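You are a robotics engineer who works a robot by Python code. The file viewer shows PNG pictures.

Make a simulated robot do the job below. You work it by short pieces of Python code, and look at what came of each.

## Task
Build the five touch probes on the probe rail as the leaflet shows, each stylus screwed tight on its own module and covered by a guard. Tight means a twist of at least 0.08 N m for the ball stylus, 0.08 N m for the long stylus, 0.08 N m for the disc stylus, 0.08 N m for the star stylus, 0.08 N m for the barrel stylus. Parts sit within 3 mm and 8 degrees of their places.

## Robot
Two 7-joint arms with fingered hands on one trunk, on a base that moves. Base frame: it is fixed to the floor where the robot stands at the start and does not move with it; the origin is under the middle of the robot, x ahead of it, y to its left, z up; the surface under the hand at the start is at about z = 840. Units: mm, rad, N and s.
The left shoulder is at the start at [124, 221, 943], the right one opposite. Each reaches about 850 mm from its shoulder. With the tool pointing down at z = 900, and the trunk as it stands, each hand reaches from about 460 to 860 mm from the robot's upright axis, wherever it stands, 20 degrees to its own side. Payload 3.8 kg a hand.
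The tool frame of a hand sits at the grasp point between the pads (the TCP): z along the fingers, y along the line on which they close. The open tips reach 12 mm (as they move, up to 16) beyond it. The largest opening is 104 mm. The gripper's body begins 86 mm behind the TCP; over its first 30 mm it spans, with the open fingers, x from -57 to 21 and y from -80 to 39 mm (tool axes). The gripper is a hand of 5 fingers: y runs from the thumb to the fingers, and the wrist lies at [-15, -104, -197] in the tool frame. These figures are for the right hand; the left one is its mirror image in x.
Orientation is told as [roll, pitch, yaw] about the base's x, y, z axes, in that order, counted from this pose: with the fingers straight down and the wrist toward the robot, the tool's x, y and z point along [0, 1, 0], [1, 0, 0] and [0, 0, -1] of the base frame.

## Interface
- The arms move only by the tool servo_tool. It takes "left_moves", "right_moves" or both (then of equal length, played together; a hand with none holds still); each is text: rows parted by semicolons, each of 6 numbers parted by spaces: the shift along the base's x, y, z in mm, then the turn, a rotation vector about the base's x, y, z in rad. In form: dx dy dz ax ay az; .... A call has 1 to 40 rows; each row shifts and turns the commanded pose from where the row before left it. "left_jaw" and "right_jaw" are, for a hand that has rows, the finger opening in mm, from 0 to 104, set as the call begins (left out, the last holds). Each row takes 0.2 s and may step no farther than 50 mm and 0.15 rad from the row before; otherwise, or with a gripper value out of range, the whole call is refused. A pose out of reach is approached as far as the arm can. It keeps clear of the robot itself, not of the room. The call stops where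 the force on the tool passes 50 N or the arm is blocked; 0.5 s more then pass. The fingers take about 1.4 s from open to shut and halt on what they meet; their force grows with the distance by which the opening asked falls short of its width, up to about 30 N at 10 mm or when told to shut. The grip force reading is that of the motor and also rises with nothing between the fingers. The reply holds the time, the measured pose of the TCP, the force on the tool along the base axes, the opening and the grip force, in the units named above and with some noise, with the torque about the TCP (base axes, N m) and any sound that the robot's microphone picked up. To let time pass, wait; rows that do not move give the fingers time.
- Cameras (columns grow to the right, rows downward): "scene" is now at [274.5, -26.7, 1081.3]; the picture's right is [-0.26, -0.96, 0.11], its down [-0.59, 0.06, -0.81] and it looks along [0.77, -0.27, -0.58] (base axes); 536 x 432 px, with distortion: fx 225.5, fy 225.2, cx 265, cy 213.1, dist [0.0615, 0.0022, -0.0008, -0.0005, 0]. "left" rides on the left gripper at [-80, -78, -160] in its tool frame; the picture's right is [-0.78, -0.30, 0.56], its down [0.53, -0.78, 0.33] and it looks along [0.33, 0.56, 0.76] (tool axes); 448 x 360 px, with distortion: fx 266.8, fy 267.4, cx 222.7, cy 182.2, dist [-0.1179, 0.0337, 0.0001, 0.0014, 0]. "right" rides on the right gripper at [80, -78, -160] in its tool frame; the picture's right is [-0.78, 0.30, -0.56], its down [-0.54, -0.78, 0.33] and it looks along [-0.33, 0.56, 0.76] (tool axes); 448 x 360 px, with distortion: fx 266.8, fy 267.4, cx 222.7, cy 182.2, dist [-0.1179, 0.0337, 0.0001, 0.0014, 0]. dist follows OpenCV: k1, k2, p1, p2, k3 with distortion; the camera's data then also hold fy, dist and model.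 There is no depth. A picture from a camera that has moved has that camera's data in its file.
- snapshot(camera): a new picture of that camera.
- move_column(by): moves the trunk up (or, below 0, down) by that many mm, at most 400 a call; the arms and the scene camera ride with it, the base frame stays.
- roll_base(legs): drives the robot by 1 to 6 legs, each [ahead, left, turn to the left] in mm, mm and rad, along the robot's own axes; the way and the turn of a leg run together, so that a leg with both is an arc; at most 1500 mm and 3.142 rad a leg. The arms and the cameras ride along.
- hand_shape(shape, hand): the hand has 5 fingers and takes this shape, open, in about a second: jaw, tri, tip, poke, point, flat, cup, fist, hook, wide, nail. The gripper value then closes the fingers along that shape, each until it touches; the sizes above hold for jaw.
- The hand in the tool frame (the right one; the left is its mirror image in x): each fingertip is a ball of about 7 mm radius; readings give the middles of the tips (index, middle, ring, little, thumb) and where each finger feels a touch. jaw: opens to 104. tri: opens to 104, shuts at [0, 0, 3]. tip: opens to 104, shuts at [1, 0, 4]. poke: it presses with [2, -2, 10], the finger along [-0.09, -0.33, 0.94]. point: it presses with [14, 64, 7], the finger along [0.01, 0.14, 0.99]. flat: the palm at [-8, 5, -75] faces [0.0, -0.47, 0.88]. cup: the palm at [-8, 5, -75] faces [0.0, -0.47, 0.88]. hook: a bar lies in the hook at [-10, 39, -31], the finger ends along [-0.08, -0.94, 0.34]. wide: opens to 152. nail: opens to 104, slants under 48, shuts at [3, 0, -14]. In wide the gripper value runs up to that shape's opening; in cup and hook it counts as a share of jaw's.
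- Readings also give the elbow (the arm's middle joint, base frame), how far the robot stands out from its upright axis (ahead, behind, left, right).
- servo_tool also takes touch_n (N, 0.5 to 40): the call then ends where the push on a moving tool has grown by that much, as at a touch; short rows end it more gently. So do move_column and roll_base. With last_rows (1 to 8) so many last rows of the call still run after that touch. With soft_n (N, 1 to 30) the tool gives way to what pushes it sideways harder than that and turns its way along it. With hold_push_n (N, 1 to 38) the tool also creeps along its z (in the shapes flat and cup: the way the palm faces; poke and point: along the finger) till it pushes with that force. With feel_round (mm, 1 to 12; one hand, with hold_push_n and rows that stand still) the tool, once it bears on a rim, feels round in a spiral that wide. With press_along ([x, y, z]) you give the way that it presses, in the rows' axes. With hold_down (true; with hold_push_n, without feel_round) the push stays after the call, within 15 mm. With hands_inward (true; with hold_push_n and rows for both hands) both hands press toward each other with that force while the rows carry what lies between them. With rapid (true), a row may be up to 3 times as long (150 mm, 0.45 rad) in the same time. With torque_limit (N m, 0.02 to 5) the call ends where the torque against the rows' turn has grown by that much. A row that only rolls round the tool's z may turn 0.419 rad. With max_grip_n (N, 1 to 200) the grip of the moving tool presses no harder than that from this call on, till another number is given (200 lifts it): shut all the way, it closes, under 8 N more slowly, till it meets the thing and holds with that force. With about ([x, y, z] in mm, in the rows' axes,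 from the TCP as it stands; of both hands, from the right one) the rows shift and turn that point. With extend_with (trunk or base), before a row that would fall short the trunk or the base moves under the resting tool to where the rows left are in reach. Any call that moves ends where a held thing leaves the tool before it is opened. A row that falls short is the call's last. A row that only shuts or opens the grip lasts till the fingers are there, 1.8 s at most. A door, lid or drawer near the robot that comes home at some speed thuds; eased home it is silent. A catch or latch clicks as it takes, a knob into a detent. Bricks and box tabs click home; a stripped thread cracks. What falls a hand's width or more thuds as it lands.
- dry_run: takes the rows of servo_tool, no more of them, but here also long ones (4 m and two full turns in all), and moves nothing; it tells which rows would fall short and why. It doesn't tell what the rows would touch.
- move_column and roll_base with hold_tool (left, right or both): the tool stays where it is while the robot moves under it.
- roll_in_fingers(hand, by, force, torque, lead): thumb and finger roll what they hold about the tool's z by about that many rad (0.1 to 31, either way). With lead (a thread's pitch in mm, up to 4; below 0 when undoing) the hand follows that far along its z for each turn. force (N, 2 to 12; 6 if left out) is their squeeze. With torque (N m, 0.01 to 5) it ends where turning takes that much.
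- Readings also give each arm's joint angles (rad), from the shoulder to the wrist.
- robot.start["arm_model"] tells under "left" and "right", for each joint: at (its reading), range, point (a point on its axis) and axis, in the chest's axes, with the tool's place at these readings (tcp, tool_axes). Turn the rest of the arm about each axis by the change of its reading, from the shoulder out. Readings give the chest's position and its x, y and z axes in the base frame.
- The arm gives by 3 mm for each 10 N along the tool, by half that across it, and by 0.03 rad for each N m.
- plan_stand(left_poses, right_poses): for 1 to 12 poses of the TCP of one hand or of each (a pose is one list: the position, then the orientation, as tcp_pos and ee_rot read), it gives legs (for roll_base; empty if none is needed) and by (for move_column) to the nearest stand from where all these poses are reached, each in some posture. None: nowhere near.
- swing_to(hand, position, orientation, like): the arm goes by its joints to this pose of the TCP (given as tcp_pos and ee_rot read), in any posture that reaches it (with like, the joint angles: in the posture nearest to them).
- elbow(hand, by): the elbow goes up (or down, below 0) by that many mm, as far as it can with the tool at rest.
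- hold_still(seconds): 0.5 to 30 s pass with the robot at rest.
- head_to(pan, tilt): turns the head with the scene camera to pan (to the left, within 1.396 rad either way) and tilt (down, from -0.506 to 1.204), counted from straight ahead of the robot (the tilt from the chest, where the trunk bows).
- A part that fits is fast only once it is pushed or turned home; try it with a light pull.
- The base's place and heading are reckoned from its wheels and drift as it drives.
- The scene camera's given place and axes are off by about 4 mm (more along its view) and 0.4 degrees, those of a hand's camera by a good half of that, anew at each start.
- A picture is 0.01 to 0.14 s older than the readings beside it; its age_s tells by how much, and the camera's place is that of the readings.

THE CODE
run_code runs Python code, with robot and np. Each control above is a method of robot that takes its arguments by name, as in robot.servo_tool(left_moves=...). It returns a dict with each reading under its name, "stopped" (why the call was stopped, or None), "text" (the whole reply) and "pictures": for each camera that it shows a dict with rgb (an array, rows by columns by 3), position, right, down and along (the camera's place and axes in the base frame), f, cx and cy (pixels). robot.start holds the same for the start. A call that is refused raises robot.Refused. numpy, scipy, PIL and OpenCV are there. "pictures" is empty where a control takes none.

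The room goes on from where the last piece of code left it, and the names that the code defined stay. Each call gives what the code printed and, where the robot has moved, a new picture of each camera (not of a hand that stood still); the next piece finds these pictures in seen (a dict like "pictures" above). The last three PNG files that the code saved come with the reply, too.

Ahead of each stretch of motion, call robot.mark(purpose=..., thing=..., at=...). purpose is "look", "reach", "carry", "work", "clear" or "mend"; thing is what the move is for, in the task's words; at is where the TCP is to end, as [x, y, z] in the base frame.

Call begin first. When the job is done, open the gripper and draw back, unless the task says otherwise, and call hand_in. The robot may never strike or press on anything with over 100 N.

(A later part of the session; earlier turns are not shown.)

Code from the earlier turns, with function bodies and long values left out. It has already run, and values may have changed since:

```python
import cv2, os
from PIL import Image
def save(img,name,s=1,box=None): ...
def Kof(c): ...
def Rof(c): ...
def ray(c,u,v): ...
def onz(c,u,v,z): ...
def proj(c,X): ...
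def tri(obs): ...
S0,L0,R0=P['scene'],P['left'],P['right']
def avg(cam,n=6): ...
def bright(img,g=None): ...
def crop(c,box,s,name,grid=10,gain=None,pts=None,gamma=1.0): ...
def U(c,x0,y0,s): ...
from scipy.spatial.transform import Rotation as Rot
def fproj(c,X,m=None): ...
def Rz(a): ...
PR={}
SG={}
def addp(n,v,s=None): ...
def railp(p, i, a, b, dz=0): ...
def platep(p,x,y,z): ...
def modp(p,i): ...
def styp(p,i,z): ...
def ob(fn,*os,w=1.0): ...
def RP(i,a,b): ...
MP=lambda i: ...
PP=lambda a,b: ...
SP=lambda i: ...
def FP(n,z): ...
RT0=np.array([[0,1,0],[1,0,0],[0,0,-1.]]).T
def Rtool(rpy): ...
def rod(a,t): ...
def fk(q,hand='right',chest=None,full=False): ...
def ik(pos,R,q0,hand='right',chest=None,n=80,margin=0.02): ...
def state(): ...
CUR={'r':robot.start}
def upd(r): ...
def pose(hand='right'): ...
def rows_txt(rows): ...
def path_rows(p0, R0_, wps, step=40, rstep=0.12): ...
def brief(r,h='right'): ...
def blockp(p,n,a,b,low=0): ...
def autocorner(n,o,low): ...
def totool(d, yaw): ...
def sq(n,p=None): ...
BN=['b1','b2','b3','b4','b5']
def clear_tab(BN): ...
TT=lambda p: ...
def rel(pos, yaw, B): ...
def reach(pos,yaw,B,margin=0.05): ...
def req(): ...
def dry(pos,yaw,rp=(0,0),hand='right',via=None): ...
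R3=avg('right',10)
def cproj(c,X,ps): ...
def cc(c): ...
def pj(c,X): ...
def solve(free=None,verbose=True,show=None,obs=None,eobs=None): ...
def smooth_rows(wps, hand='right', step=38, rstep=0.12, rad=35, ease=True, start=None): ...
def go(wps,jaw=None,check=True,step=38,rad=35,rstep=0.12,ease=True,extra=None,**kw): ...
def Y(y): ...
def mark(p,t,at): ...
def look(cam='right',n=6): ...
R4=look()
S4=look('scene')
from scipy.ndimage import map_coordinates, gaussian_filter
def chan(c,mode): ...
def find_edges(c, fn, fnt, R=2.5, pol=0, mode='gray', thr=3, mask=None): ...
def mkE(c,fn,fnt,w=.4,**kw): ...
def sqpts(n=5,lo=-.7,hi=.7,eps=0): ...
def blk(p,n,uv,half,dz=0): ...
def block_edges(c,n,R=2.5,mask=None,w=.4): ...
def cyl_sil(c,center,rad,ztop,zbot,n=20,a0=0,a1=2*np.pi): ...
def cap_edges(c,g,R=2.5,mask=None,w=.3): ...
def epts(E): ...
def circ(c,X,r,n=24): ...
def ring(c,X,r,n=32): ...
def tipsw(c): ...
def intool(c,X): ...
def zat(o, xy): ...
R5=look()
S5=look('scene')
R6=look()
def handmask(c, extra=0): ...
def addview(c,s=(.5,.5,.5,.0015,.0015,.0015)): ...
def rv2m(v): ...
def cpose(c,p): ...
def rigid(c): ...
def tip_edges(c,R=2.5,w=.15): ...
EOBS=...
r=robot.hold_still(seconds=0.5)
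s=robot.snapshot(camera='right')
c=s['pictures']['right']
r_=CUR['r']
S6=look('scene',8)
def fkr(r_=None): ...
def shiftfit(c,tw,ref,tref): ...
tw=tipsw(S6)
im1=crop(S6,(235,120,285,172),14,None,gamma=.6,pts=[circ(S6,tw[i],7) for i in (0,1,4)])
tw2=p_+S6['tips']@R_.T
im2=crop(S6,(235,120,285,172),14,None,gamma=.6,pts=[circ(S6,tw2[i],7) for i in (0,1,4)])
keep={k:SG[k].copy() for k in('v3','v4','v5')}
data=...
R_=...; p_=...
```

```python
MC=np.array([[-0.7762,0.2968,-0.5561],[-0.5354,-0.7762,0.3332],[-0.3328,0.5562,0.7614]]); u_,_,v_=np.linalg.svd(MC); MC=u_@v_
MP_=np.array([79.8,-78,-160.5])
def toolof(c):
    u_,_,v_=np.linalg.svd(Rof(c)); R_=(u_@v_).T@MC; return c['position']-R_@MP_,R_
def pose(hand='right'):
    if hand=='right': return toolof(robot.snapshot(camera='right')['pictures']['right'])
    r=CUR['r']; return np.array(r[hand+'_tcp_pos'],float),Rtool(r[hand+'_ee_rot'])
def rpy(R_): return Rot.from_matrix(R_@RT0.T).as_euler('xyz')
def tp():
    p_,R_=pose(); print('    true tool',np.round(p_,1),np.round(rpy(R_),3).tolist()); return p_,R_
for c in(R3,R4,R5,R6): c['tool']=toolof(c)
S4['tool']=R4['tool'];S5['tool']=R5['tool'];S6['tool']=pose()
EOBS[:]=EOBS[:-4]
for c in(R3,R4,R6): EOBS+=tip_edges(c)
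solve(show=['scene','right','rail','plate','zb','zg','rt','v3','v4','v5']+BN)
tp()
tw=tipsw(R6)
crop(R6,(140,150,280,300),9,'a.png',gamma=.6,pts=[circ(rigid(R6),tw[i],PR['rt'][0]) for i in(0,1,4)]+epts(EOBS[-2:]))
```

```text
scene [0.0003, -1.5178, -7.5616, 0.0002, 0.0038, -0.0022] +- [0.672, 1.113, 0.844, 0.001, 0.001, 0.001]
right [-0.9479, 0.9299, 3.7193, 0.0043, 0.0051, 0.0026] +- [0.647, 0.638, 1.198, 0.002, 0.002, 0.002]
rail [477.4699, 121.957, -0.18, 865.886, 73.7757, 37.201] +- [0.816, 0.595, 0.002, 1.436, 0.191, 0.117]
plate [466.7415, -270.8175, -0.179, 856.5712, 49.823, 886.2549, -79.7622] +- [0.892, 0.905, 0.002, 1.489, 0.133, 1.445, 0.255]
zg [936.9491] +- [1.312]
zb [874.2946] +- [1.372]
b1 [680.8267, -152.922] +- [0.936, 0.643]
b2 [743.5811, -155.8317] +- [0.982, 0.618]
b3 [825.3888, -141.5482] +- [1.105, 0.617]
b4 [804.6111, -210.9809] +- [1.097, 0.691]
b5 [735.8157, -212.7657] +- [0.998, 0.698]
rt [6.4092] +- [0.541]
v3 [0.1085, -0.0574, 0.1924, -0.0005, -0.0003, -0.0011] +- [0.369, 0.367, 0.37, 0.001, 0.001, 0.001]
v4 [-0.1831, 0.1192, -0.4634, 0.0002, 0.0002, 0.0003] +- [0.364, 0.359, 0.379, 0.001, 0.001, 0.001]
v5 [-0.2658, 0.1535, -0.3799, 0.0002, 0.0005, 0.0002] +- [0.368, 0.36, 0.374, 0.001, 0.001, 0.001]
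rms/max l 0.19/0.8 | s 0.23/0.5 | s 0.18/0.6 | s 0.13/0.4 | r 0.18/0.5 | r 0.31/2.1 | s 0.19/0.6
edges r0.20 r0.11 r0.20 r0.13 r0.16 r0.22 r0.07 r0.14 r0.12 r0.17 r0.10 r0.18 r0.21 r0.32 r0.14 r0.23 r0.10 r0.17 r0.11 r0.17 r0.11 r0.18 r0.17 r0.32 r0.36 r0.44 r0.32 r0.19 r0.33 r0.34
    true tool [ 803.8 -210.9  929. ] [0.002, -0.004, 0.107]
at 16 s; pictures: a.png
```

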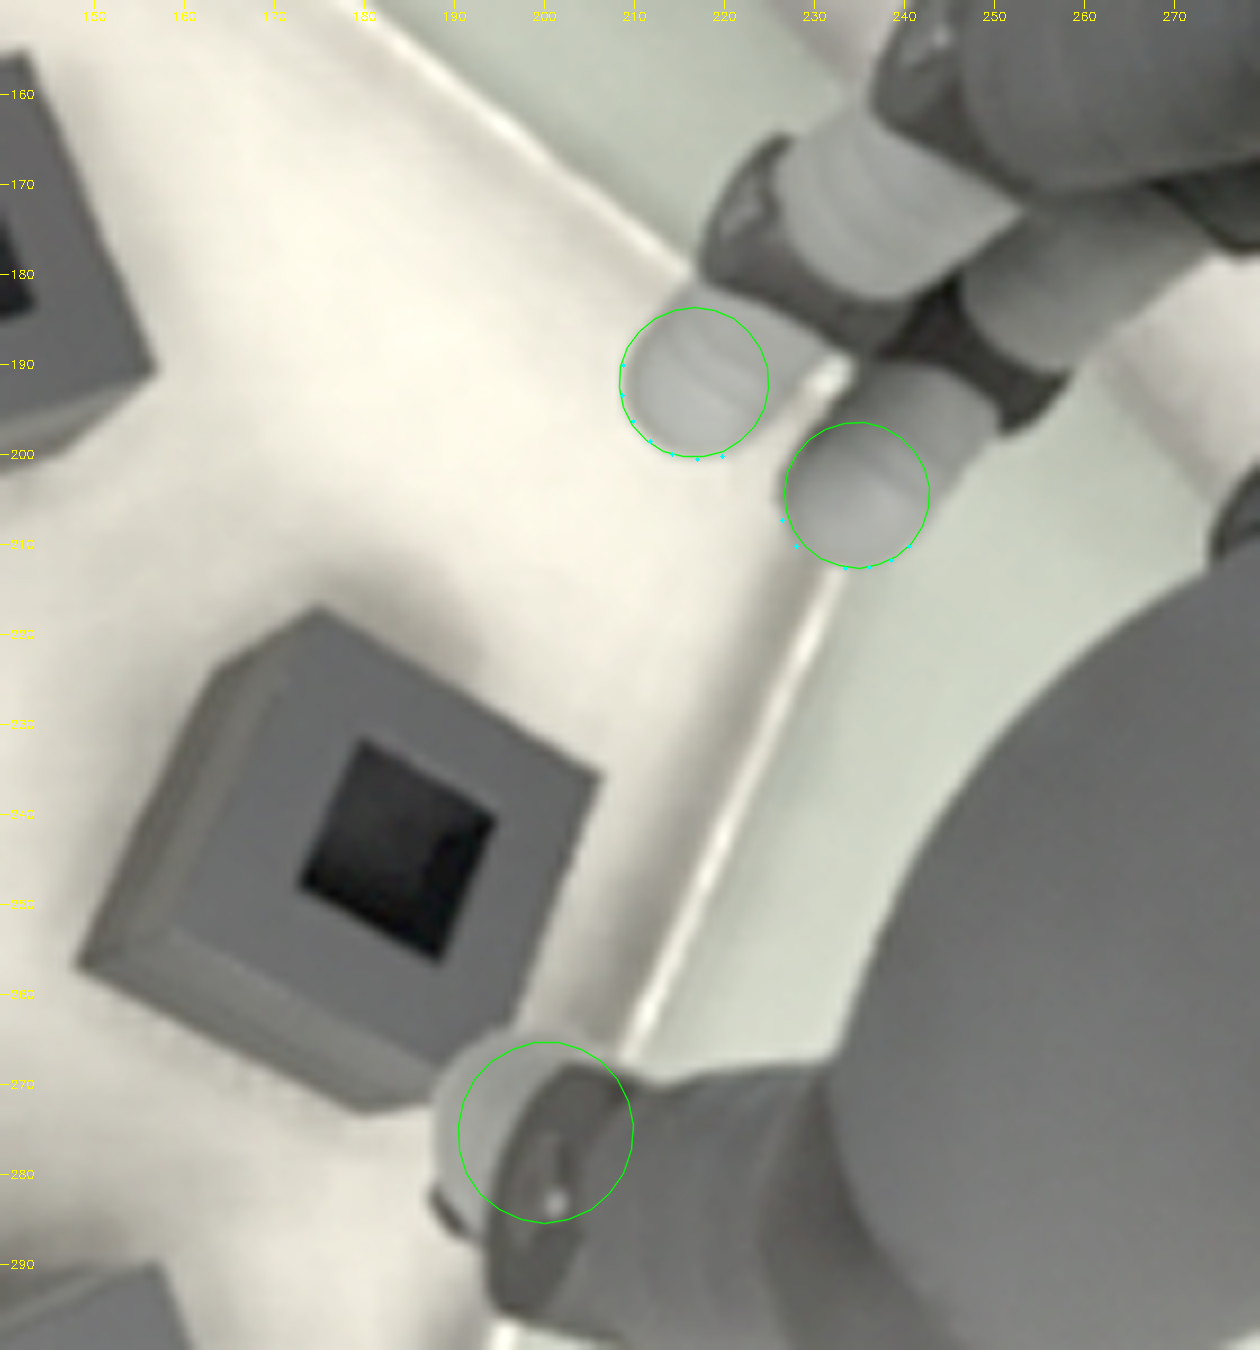

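```python
_go=go
def go(*a,**k):
    r=_go(*a,**k)
    if r is not None: tp()
    return r
r=go([(np.r_[PR['b4'],872.0],Y(PR['yb4'][0]))],step=25)
R7=look()
def blockpoly(c,n):
    A=np.array([(1,1),(1,-1),(-1,-1),(-1,1),(1,1.)]); return [pj(c,blk(PR,n,A,PR['bs'][0]/2)),pj(c,blk(PR,n,A,PR['bh'][0]/2))]
crop(R7,(120,150,290,310),8,'a.png',gamma=.6,pts=blockpoly(R7,'b4'))
```

```text
t 17.4 stopped None | pos [804.9, -210.8, 869.9] rot [0.005, -0.004, 0.108] F [-0.5, 0.0, -0.7] T [0.02, 0.0, -0.01] gap 48.1 grip 0.0
    right joints allow a turn about the tool's z of: [1.396, -0.349]
    elbow [374.4, -217.5, 1037.9] q [2.463, 0.796, -2.129, 0.906, 2.014, -0.979, -0.098]
    true tool [ 805.6 -210.2  868.8] [0.002, -0.002, 0.108]
at 17 s; pictures: scene, right, a.png
```

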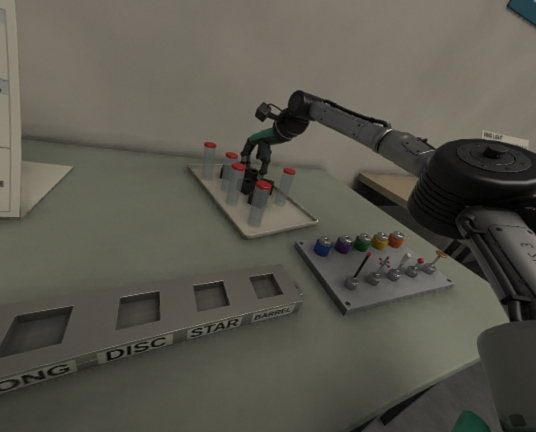

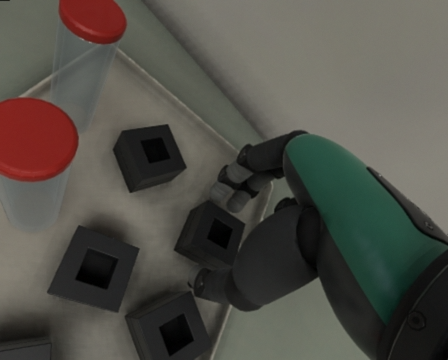

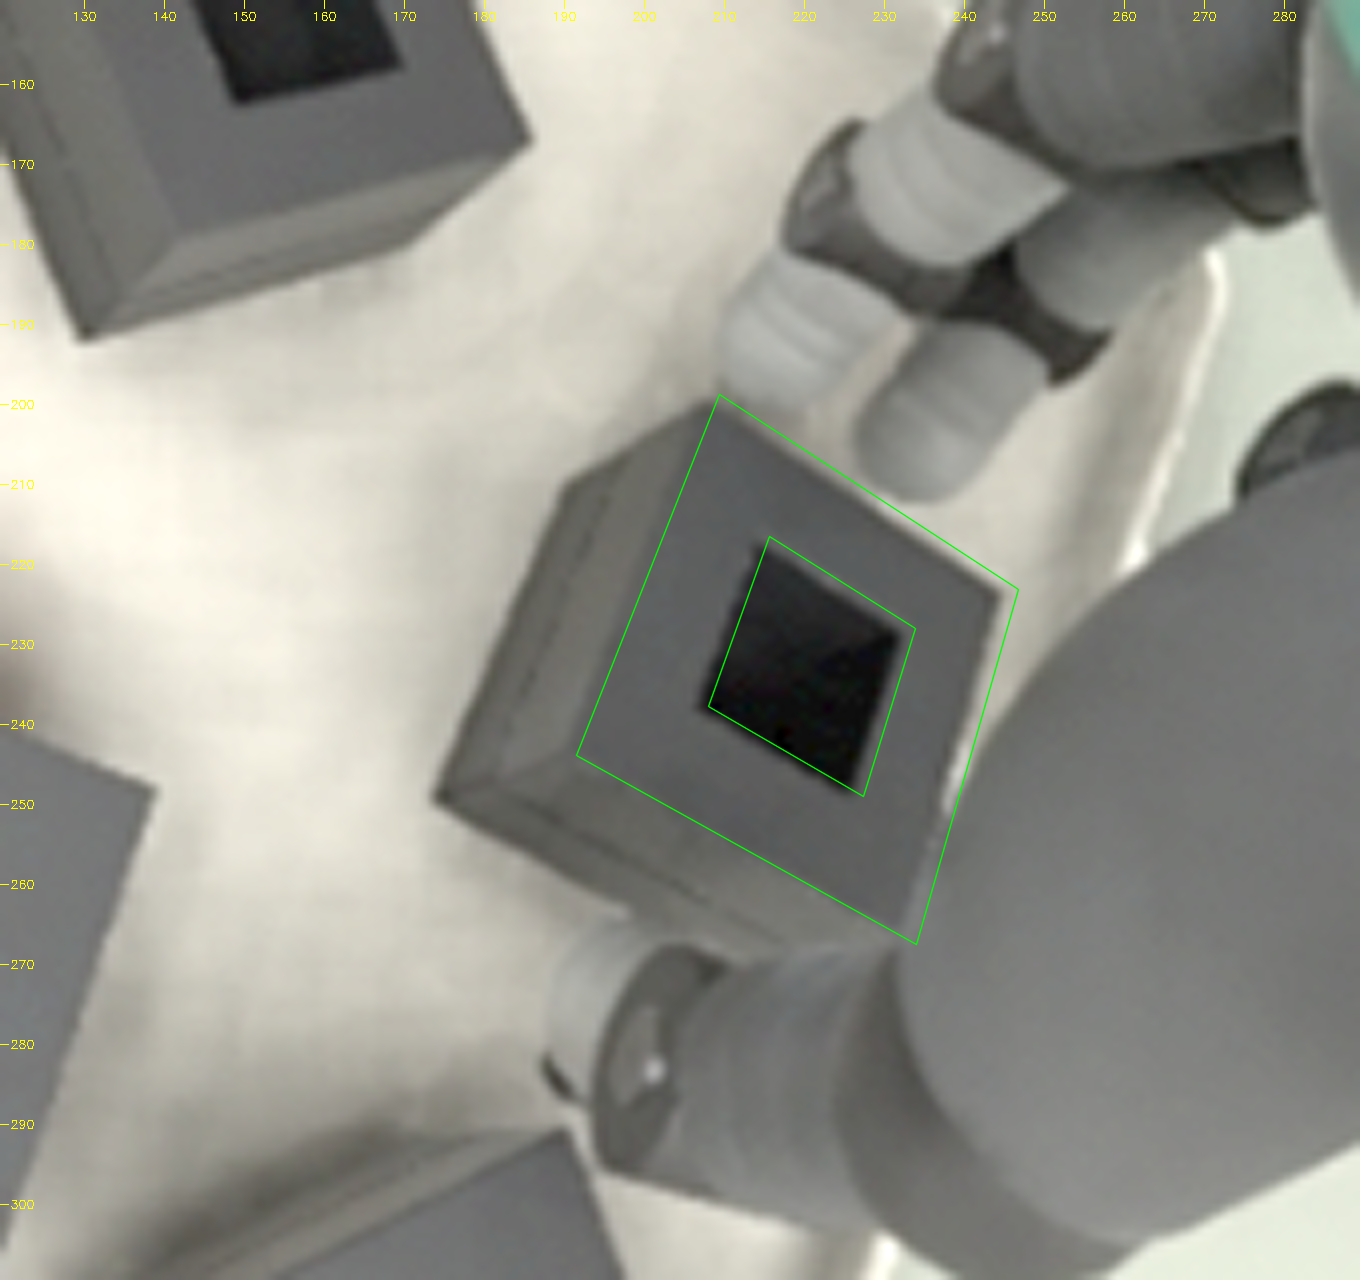

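```python
addview(R7,(2,2,2,.002,.002,.002)); m=handmask(R7)
for R_ in(4,2,1.5):
    E=[]
    for n in('b2','b3','b4','b5'): E+=block_edges(R7,n,R_,mask=m,w=.3)
    for g in('g3','g4'): E+=cap_edges(R7,g,R_,w=.2)
    solve(free=[R7['vp']],obs=[],eobs=E,verbose=R_==1.5)
print(toolof(cc(rigid(R7)))[0],toolof(cc(R7))[0]-toolof(cc(rigid(R7)))[0], fkr()[0], CUR['r']['chest position'],CUR['r']['robot x, y, heading'])
EOBS+=E
for k in('v3','v4','v5'): SG[k][:3]=1.5
solve(show=['scene','right','rail','zb','bs','bh','v2','v3','v4','v5',R7['vp']]+BN)
for c in(R3,R4,R5,R6,R7): print(c['tool'][0]+toolof(cc(c))[0]-toolof(cc(rigid(c)))[0],c['tool'][0])
```

```text
v11 [-0.2575, -0.0123, 2.0633, -0.0003, -0.0006, -0.0003] +- [0.252, 0.269, 0.224, 0.002, 0.001, 0.001]
rms/max 
edges r0.28 r0.49 r0.13 r0.17 r0.17 r0.24 r0.17 r0.26 r0.66 r0.85
[ 807.85 -211.29  865.76] [-0.19 -0.09  2.14] [ 804.79 -209.11  870.26] [133.1, 193.3, 964.8] [47.1, 189.1, 0.002]
scene [-0.2021, -0.7325, -7.4852, -0.0, 0.0037, -0.0026] +- [0.709, 1.22, 0.865, 0.001, 0.002, 0.001]
right [-0.6733, 0.7991, 4.0974, 0.0039, 0.0042, 0.0019] +- [0.647, 0.648, 1.233, 0.002, 0.002, 0.002]
rail [477.1691, 122.1941, -0.1795, 864.8421, 73.8537, 37.239] +- [0.875, 0.66, 0.002, 1.684, 0.224, 0.131]
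zb [873.2584] +- [1.662]
b1 [680.755, -152.8296] +- [1.158, 0.775]
b2 [743.5428, -155.6851] +- [1.26, 0.783]
b3 [825.2841, -141.3559] +- [1.441, 0.809]
b4 [804.5651, -210.7862] +- [1.423, 0.891]
b5 [735.8123, -212.6228] +- [1.275, 0.873]
bs [35.4124, 26.3694] +- [0.144, 0.301]
bh [16.712] +- [0.1]
v2 [-0.0287, -0.1858, 0.1459, -0.0, -0.0003, 0.0001] +- [0.431, 0.437, 0.427, 0.001, 0.001, 0.001]
v3 [-0.0034, 0.1748, -0.6692, -0.0002, 0.0, -0.001] +- [0.753, 0.682, 0.705, 0.001, 0.001, 0.001]
v4 [-0.4657, 0.4647, -1.5093, 0.0001, -0.0001, 0.0003] +- [0.748, 0.674, 0.71, 0.001, 0.001, 0.001]
v5 [-0.5715, 0.5044, -1.408, 0.0, 0.0001, 0.0002] +- [0.749, 0.675, 0.71, 0.001, 0.001, 0.001]
v11 [-0.5518, 0.2843, 1.127, -0.0002, -0.0005, -0.0003] +- [0.78, 0.699, 0.747, 0.002, 0.002, 0.001]
rms/max l 0.19/0.8 | s 0.23/0.5 | s 0.18/0.6 | s 0.13/0.4 | r 0.18/0.5 | r 0.31/2.1 | s 0.19/0.6
edges r0.09 r0.16 r0.16 r0.24 r0.12 r0.22 r0.12 r0.14 r0.12 r0.14 r0.10 r0.15 r0.12 r0.25 r0.35 r0.42 r0.35 r0.17 r0.37 r0.32 r0.24 r0.49 r0.13 r0.13 r0.16 r0.20 r0.15 r0.23 r0.54 r0.66
[ 492.37 -205.66 1113.33] [ 492.34 -205.48 1113.16]
[ 804.07 -213.55  984.02] [ 804.15 -213.6   984.68]
[ 803.63 -210.11  927.39] [ 804.06 -210.62  928.9 ]
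[ 803.43 -210.44  927.32] [ 804.   -210.96  928.74]
[ 805.16 -209.99  869.97] [ 805.64 -210.22  868.78]
at 17 s; pictures: none, as the robot has not moved
```

```python
def step(d,rv=(0,0,0),n=1,jaw=None,quiet=False,**kw):
    rows=[np.r_[np.array(d,float)/n,np.array(rv,float)/n]]*n
    if jaw is not None: kw['right_jaw']=jaw
    r=robot.servo_tool(right_moves=rows_txt(rows),**kw); brief(r); 
    if not quiet: tp()
    return r
r=step([-0.6,-0.7,2.0])
r=step([0,0,0],jaw=20,max_grip_n=25); print(r['right_fingertips'])
R8=look()
crop(R8,(150,160,280,300),9,'a.png',gamma=.6,pts=blockpoly(R8,'b4'))
```

```text
t 18.0 stopped None | pos [803.4, -211.5, 870.6] rot [0.005, -0.004, 0.108] F [-0.5, -0.5, 0.1] T [0.0, 0.04, -0.01] gap 48.1 grip 0.0
    right joints allow a turn about the tool's z of: [1.396, -0.349]
    true tool [ 804.3 -210.4  872.3] [0.004, -0.002, 0.108]
t 19.3 stopped None | pos [803.5, -211.4, 870.3] rot [0.005, -0.004, 0.108] F [-0.4, 0.1, 0.4] T [0.03, 0.02, 0.0] gap 28.7 grip 25.1
    right_mean force: [0.11, -0.05, 0.07]
    right_touch: [[8.7, 18.0, 3.8], [-9.2, 18.1, 2.6], -, -, [-0.4, -17.8, 2.9]]
    right joints allow a turn about the tool's z of: [1.396, -0.349]
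    true tool [ 804.4 -210.4  872. ] [0.004, -0.002, 0.108]
[[8.6, 22.2, 3.4], [-9.3, 21.8, 3.1], [-24.0, -7.1, -61.0], [-35.3, -7.8, -66.3], [-0.2, -23.2, 3.4]]
at 19 s; pictures: scene, right, a.png
```

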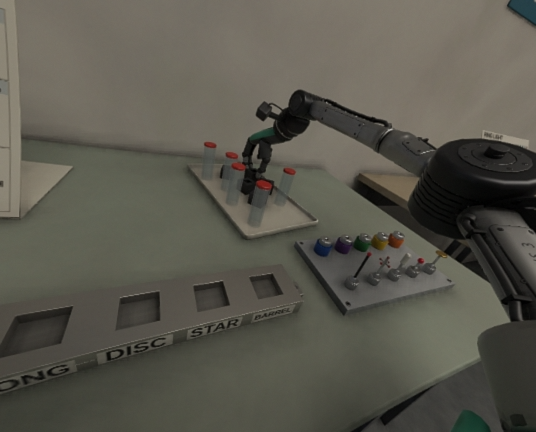

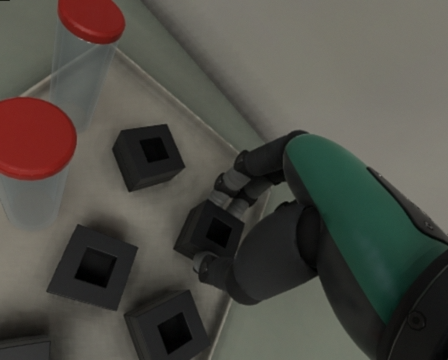

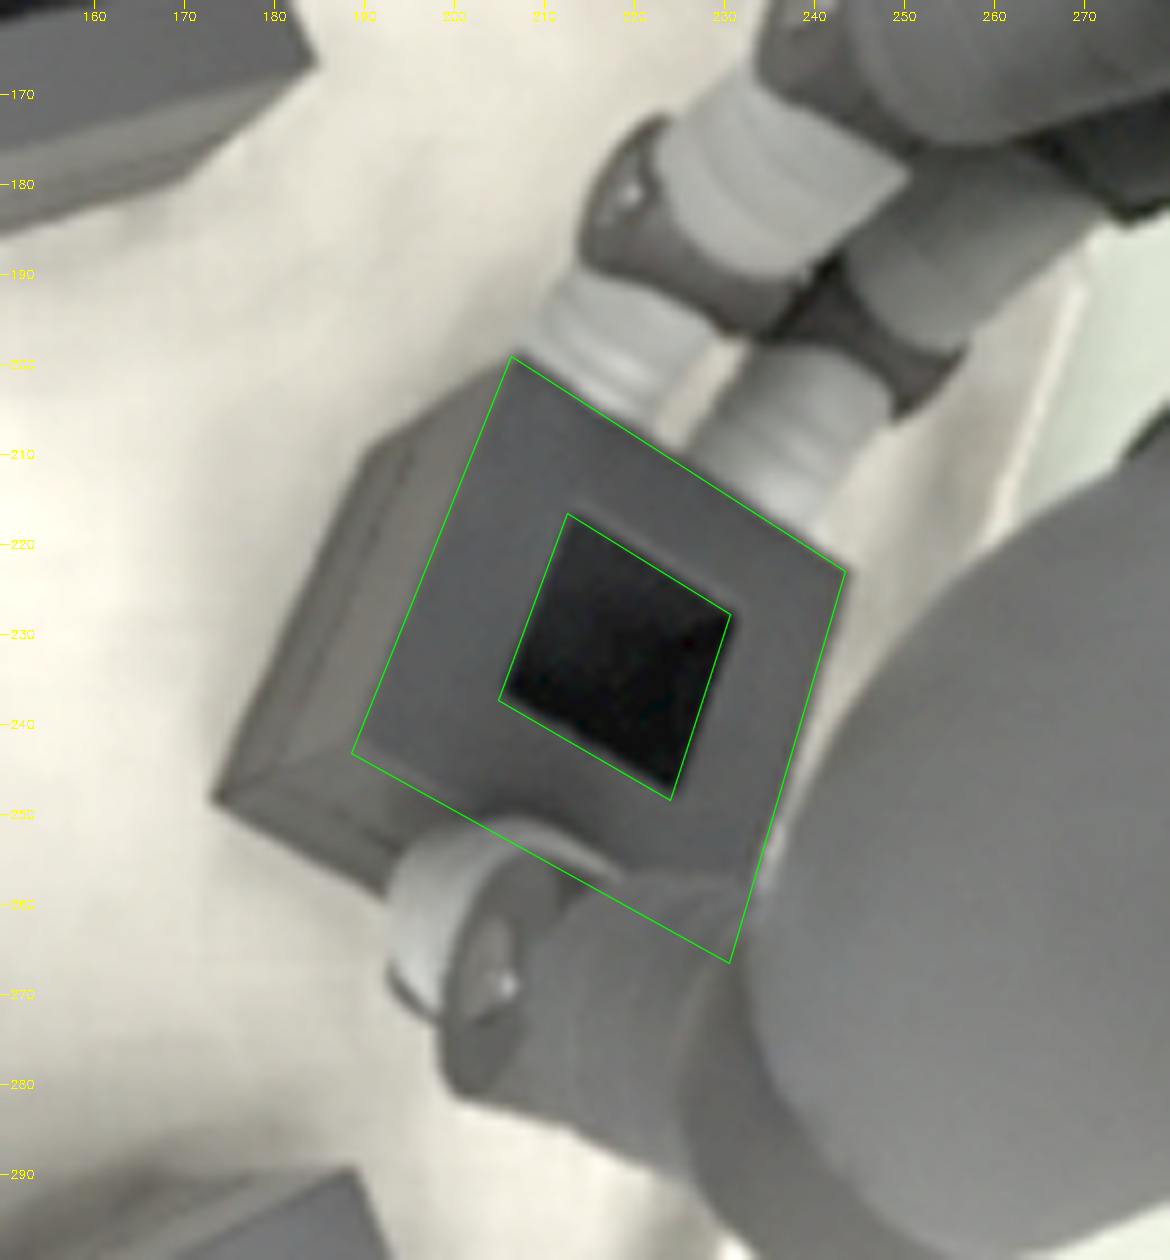

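```python
def PK(i): return railp(PR,i,0,0)
p_,R_=pose()
mark('carry','black block to the BALL pocket',np.r_[PK(0)[:2],878])
yr=PR['rail'][2]
r=go([(np.r_[p_[:2],985],R_),([660,0,985],None),(np.r_[PK(0)[:2],950],Y(yr)),(np.r_[PK(0)[:2],903],Y(yr))],rad=40)
r=robot.head_to(pan=-0.12,tilt=0.3); upd(r)
R9=look();S9=look('scene')
def pocketpoly(c,i): return [pj(c,[railp(PR,i,a,b) for a,b in[(1,1),(1,-1),(-1,-1),(-1,1),(1,1)]])]
crop(R9,(0,100,300,360),5,'a.png',gamma=.6,pts=pocketpoly(R9,0)+pocketpoly(R9,1),grid=20)
crop(S9,(60,160,330,360),5.5,'b.png',gamma=.6,pts=pocketpoly(S9,0)+pocketpoly(S9,1),grid=20)
```

```text
t 23.8 stopped None | pos [504.7, 267.7, 902.7] rot [-0.005, 0.002, -0.182] F [-0.8, 0.6, -0.3] T [0.02, 0.0, -0.02] gap 27.8 grip 22.4
    right_touch: [[9.4, 18.3, 3.8], [-6.5, 16.9, 4.2], -, -, [1.4, -18.8, 3.5]]
    right joints allow a turn about the tool's z of: [1.571, -0.175]
    elbow [400.7, -52.3, 1126.9] q [2.662, 0.194, -1.63, 1.906, 1.607, -1.621, 1.855]
    true tool [505.5 268.8 904.1] [-0.006, 0.001, -0.183]
at 25 s; pictures: scene, right, a.png, b.png
```

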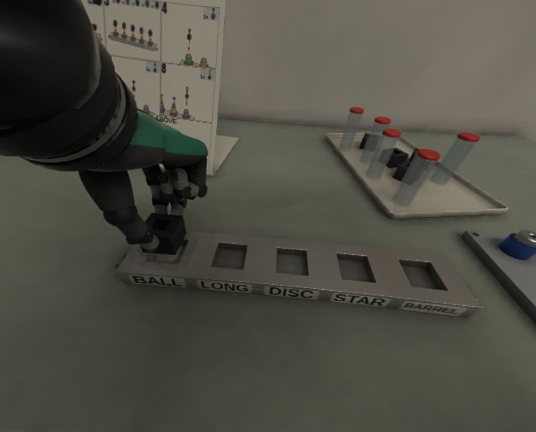

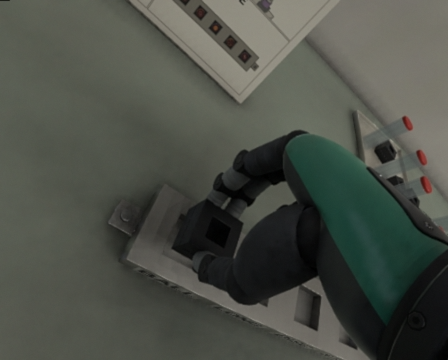

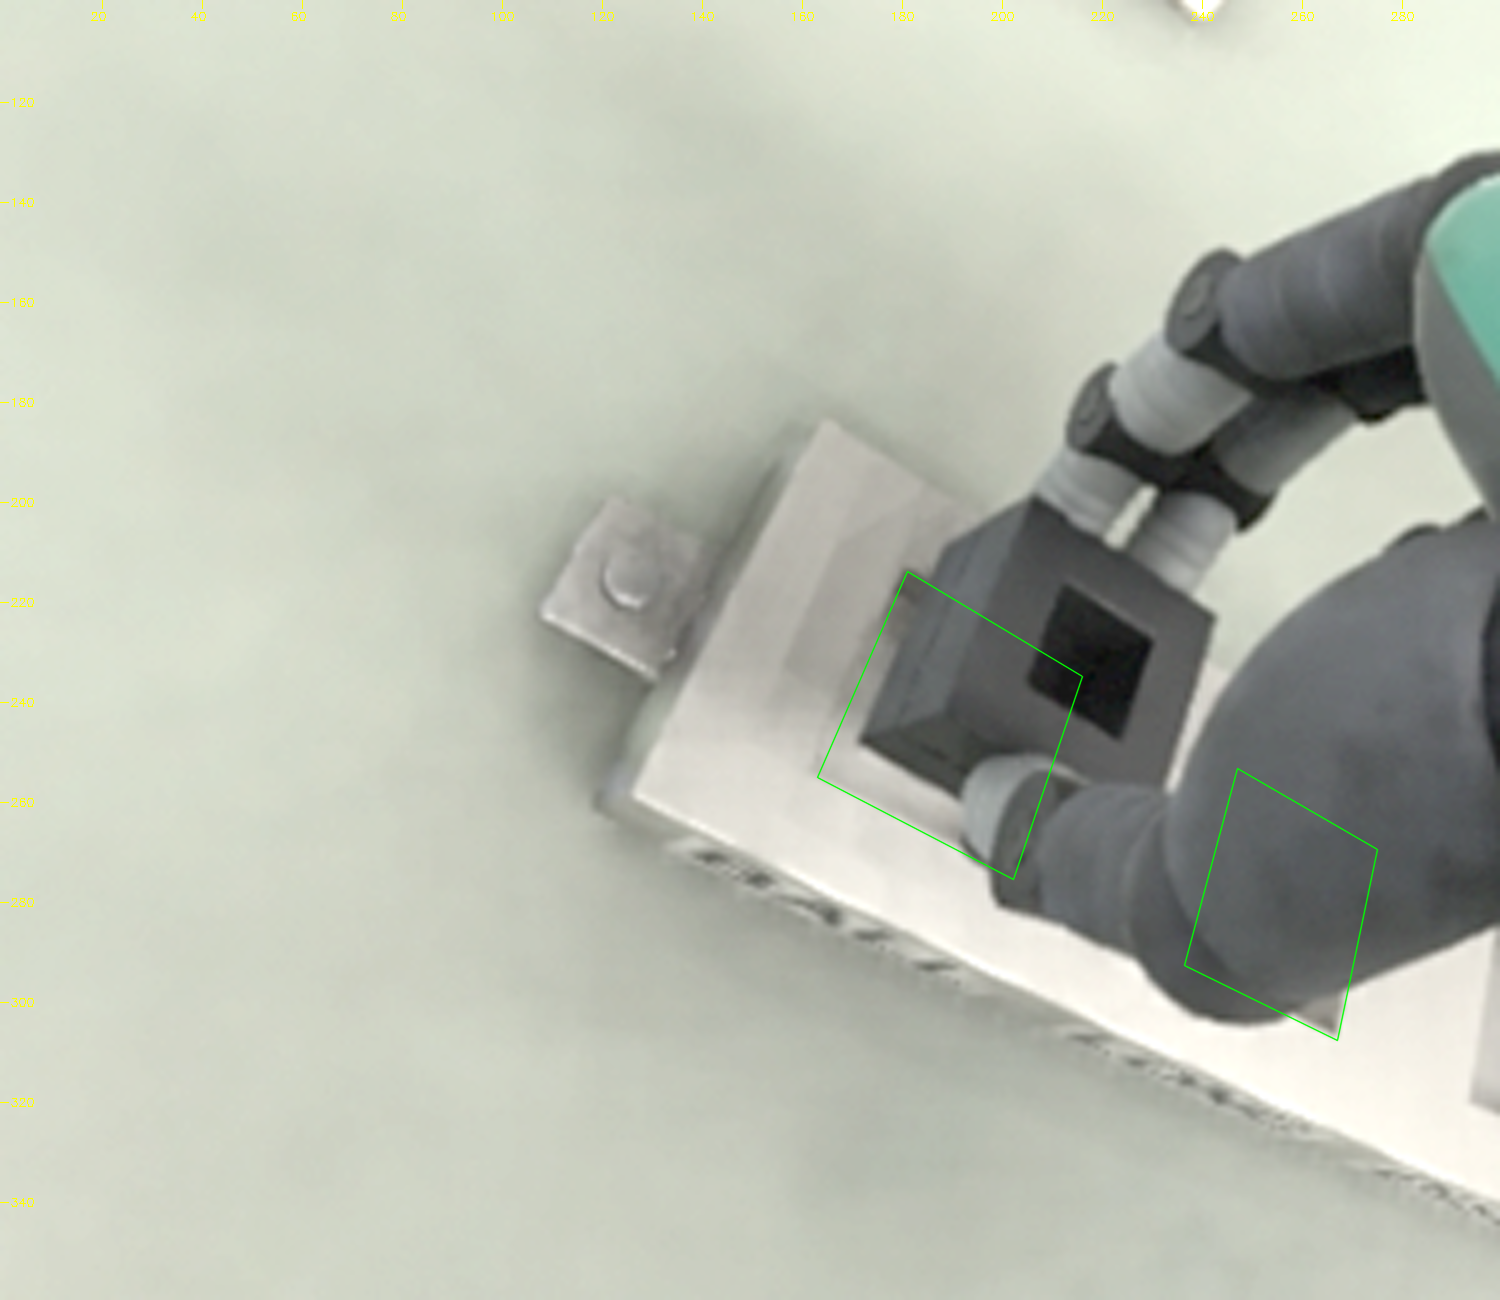

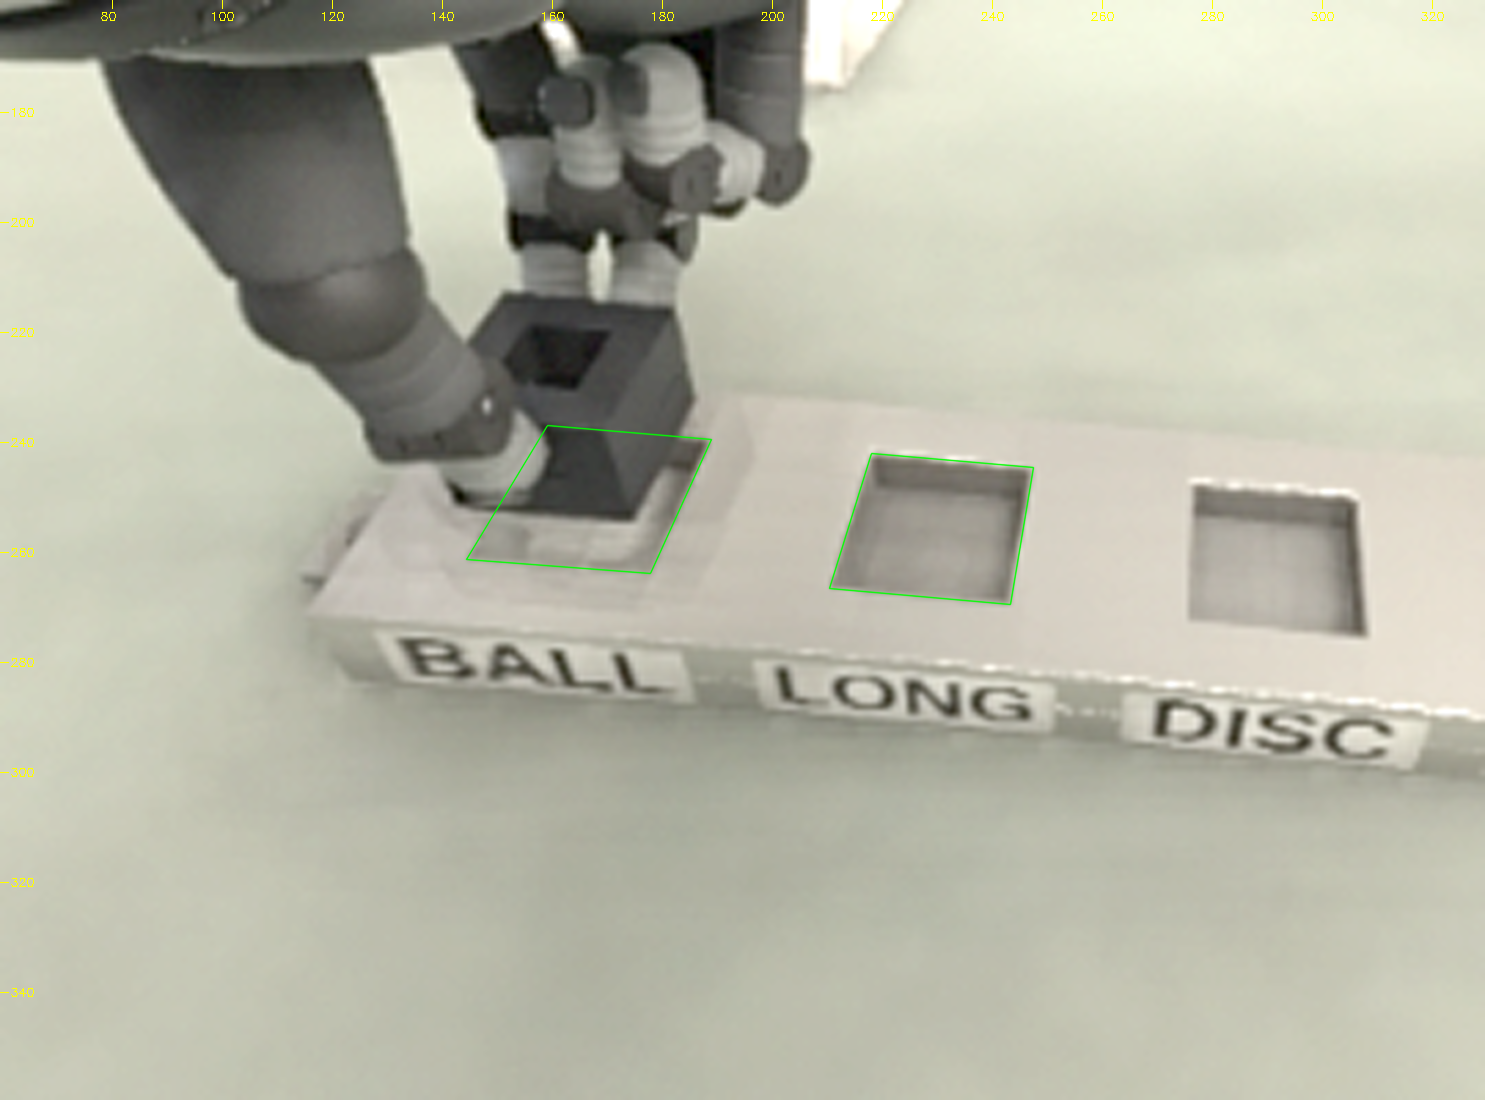

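```python
addp('ro',[31,184],[3,3])
def railpts(p,xy,dz=0):
    r=p['rail']; return np.c_[xy,np.zeros(len(xy))+dz]@Rz(r[2]).T+[r[0],r[1],r[3]]
def hull_mask(c,X,m,grow=1):
    q=cv2.convexHull(np.round(pj(c,X)*8).astype(np.int32)); t=np.zeros_like(m); cv2.fillConvexPoly(t,q,1,shift=3)
    if grow: t=cv2.dilate(t,np.ones((2*grow+1,2*grow+1),np.uint8))
    return m*(1-t)
def rail_edges(c,pockets,R=2,mask=None,w=.3,outer=True):
    E=[];A=sqpts(5,-.8,.8);B_=sqpts(5,-.8,.8,.02)
    for i in pockets:
        f=lambda A,i=i:(lambda p:railpts(p,A*p['rail'][5]/2+[0,(2-i)*p['rail'][4]]))
        E+=mkE(c,f(A),f(B_),R=R,pol=0,thr=3,mask=mask,w=w)
    if outer:
        def O(e):
            t=np.linspace(-.95,.95,24)+e; s=np.linspace(-.8,.8,7)+e
            return np.vstack([np.c_[t*0+1,t],np.c_[-s,s*0+1],np.c_[t*0-1,-t],np.c_[s,s*0-1]])
        O0,O1=O(0),O(.01)
        E+=mkE(c,lambda p:railpts(p,O0*p['ro']),lambda p:railpts(p,O1*p['ro']),R=R,thr=4,mask=mask,w=w*.7)
    return E
def hbp(p,uv,half,dz=0):
    h=p['hb']; return np.c_[uv*half,np.zeros(len(uv))+dz]@(rv2m(np.r_[h[3:5],0])@Rz(h[5])).T+h[:3]
C4=np.array([(1,1),(1,-1),(-1,-1),(-1,1.)])
def hbcorners(): return np.vstack([hbp(PR,C4,18),hbp(PR,C4,18,-26.4)])
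def held_edges(c,R=2.5,mask=None,w=.4):
    E=[]; A=sqpts(5,-.65,.65);B_=sqpts(5,-.65,.65,.02)
    E+=mkE(c,lambda p:hbp(p,A,p['bh'][0]/2),lambda p:hbp(p,B_,p['bh'][0]/2),R=R,thr=2,mask=mask,w=w)
    A2=sqpts(7,-.85,.85);B2=sqpts(7,-.85,.85,.02); nrm=np.repeat([[1,0],[0,1],[-1,0],[0,-1]],7,0)@Rz(PR['hb'][5])[:2,:2].T
    low=(((cc(c)['position'][:2]-hbp(PR,A2,PR['bs'][0]/2)[:,:2])*nrm).sum(1)>0)*1.
    E+=mkE(c,lambda p:hbp(p,A2,p['bs'][0]/2,-low*p['bs'][1]),lambda p:hbp(p,B2,p['bs'][0]/2,-low*p['bs'][1]),R=R,thr=8,mask=mask,w=w)
    # upright silhouette edges
    l4=low[::7]; cs=[(1,1),(-1,1),(-1,-1),(1,-1)]
    for k in range(4):
        if l4[k]!=l4[(k+1)%4]:
            uv=np.array([cs[k]]*4,float); z=np.linspace(.2,.8,4)
            E+=mkE(c,lambda p,uv=uv:hbp(p,uv,p['bs'][0]/2,-z*p['bs'][1]),lambda p,uv=uv:hbp(p,uv,p['bs'][0]/2,-(z+.02)*p['bs'][1]),R=R,thr=8,mask=mask,w=w)
    return E
def thumbmask(c):
    t=c['tips']; p_,R_=c['tool']; m=np.ones(c['rgb'].shape[:2],np.uint8)
    ch=[(t[4],9.5),(t[4]+[3,-10,-20],11),(t[4]*[0,.5,0]+[3,-28,-52],13.5),((10,-32,-92),17)]
    for (a,ra_),(b,rb_) in zip(ch[:-1],ch[1:]):
        q=np.vstack([circ(c,p_+R_@np.array(a,float),ra_),circ(c,p_+R_@np.array(b,float),rb_)])
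        cv2.fillConvexPoly(m,cv2.convexHull(np.clip(q,-2000,2000).astype(np.int32)),0)
    return m
def darkmask(c,frac=.45):
    g=gaussian_filter(chan(c,'gray'),1); m=(g>np.percentile(g,75)*frac).astype(np.uint8); return cv2.erode(m,np.ones((5,5),np.uint8))
print([onz(cc(R9),*U(R9,0,100,5)(*q)[1:],PR['rail'][3]) for q in[(828,418),(632,795)]], railpts(PR,np.array([[31,184],[-31,184.]])))
X=[(onz(cc(R9),*U(R9,0,100,5)(*q)[1:],PR['rail'][3])-railpts(PR,np.zeros((1,2)))[0])@Rz(PR['rail'][2]) for q in[(828,418),(632,795)]]; print(X)
```

```text
[array([545.63, 302.82, 864.84]), array([478.39, 315.4 , 864.84])] [[540.53 297.7  864.84]
 [479.53 308.77 864.84]]
[array([ 35.1 , 189.94,   0.  ]), array([-33.3 , 190.32,   0.  ])]
at 25 s; pictures: none, as the robot has not moved
```

```python
addp('ro',[34,190],[3,3])
def held_init(cR,dz=1.5):
    p_,R_=cR['tool']; addp('hb',np.r_[p_+[0,0,dz],0,0,rpy(R_)[2]],[5,5,3,.05,.05,.1])
def fit_block_rail(cR,cS,pockets=range(5),extra=[],show=True):
    addview(cR,(1.5,1.5,1.5,.002,.002,.002)); addview(cS,(.7,.7,.7,.002,.002,.002)); held_init(cR)
    for R_ in (3,2,1.5):
        E=[];Eb=[]
        for c in (cR,cS):
            tm=thumbmask(c); m=hull_mask(c,hbcorners(),handmask(c,1),2)*darkmask(c)
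            E+=rail_edges(c,pockets,R=min(R_,2),mask=m); Eb+=held_edges(c,R=R_,mask=tm)
        solve(free=[cR['vp'],cS['vp'],'hb']+extra,obs=[],eobs=E+Eb,verbose=R_==1.5)
    if show:
        ims=[]
        for c,s in((cR,6),(cS,8)):
            u,v=pj(c,PR['hb'][:3]-[0,0,15])[0]; h=400/s
            u=np.clip(u,h,c['rgb'].shape[1]-h);v=np.clip(v,h,c['rgb'].shape[0]-h)
            im=crop(c,(u-h,v-h,u+h,v+h),s,None,gamma=.6,pts=epts([e for e in E+Eb if e[1] is c])+[pj(c,hbp(PR,C4[[0,1,2,3,0]],PR['bs'][0]/2))])
            ims.append(cv2.resize(im,(800,800)))
        Image.fromarray(np.hstack(ims)).save('a.png')
    return E,Eb
E,Eb=fit_block_rail(R9,S9,extra=['ro'])
print('block',PR['hb'],'pocket',PK(0),yr)
```

```text
v12 [-0.6034, -2.2041, -1.0064, 0.0001, 0.0001, 0.0005] +- [0.522, 0.57, 0.71, 0.002, 0.002, 0.002]
v13 [0.2334, -0.1506, -0.0236, -0.0002, -0.0004, -0.0003] +- [0.478, 0.496, 0.516, 0.001, 0.002, 0.001]
hb [505.002, 267.1281, 905.4425, 0.0051, 0.0171, -0.1949] +- [0.39, 0.372, 0.531, 0.011, 0.012, 0.011]
ro [34.1707, 188.871] +- [0.298, 0.598]
rms/max 
edges r0.47 r0.28 r0.48 r0.51 s0.26 s0.16 s0.19 s0.17 s0.13 s0.66 r0.14 r0.21 r0.15 s0.16 s0.18 s0.16
block [505.   267.13 905.44   0.01   0.02  -0.19] pocket [503.55 267.53 864.84] -0.17953950523017295
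at 25 s; pictures: a.png
```

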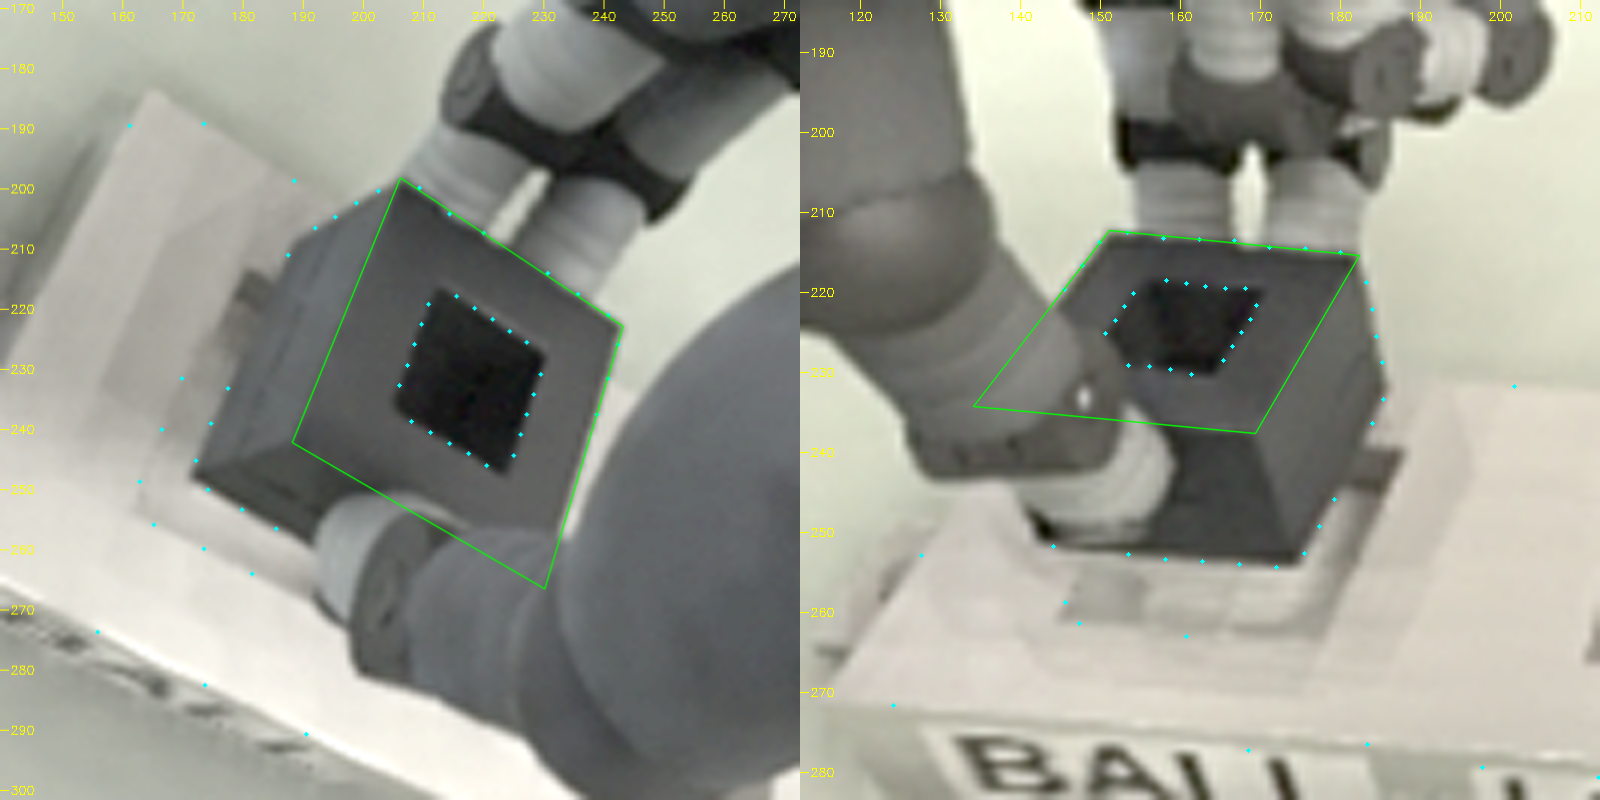

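```python
def aim_block(i):
    bot=hbp(PR,np.zeros((1,2)),1,-PR['bs'][1])[0]; d=PK(i)-bot
    dy=(yr-PR['hb'][5]+np.pi/4)%(np.pi/2)-np.pi/4
    return d,dy
d,dy=aim_block(0); print(d,dy)
rows=[np.r_[d[0]/2,d[1]/2,-5,0,0,dy/2]]*2+[np.r_[0,0,-3,0,0,0]]*7
r=robot.servo_tool(right_moves=rows_txt(rows),touch_n=5); brief(r); tp()
R10=look();S10=look('scene')
def pair(cR,cS,X,name='a.png',sR=6,sS=8,ptsR=None,ptsS=None,gamma=.6):
    ims=[]
    for c,s,pts in((cR,sR,ptsR),(cS,sS,ptsS)):
        u,v=pj(c,X)[0]; h=400/s
        u=np.clip(u,h,c['rgb'].shape[1]-h);v=np.clip(v,h,c['rgb'].shape[0]-h)
        ims.append(cv2.resize(crop(c,(u-h,v-h,u+h,v+h),s,None,gamma=gamma,pts=pts),(800,800)))
    Image.fromarray(np.hstack(ims)).save(name)
pair(R10,S10,PK(0)+[0,0,8])
```

```text
[ -1.     0.26 -14.24] 0.015353322293424343
t 27.4 stopped stopped in row 9 (right hand): the force on the tool changed by as much as was asked; the commanded pose now lies on the row's line, as far along as the tool got | pos [502.9, 268.7, 877.8] rot [-0.004, 0.002, -0.168] F [-1.0, 0.8, 1.6] T [0.01, 0.02, 0.03] gap 28.7 grip 24.7
    right_touch: [[7.9, 18.1, 4.4], [-7.9, 17.7, 2.2], -, -, [-0.8, -17.1, 2.8]]
    right joints allow a turn about the tool's z of: [1.396, -4.014]
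    stopped in row 9 (right hand): the force on the tool changed by as much as was asked; the commanded pose now lies on the row's line, as far along as the tool got
    true tool [503.4 267.1 878.9] [-0.005, 0.002, -0.169]
at 27 s; pictures: scene, right, a.png
```

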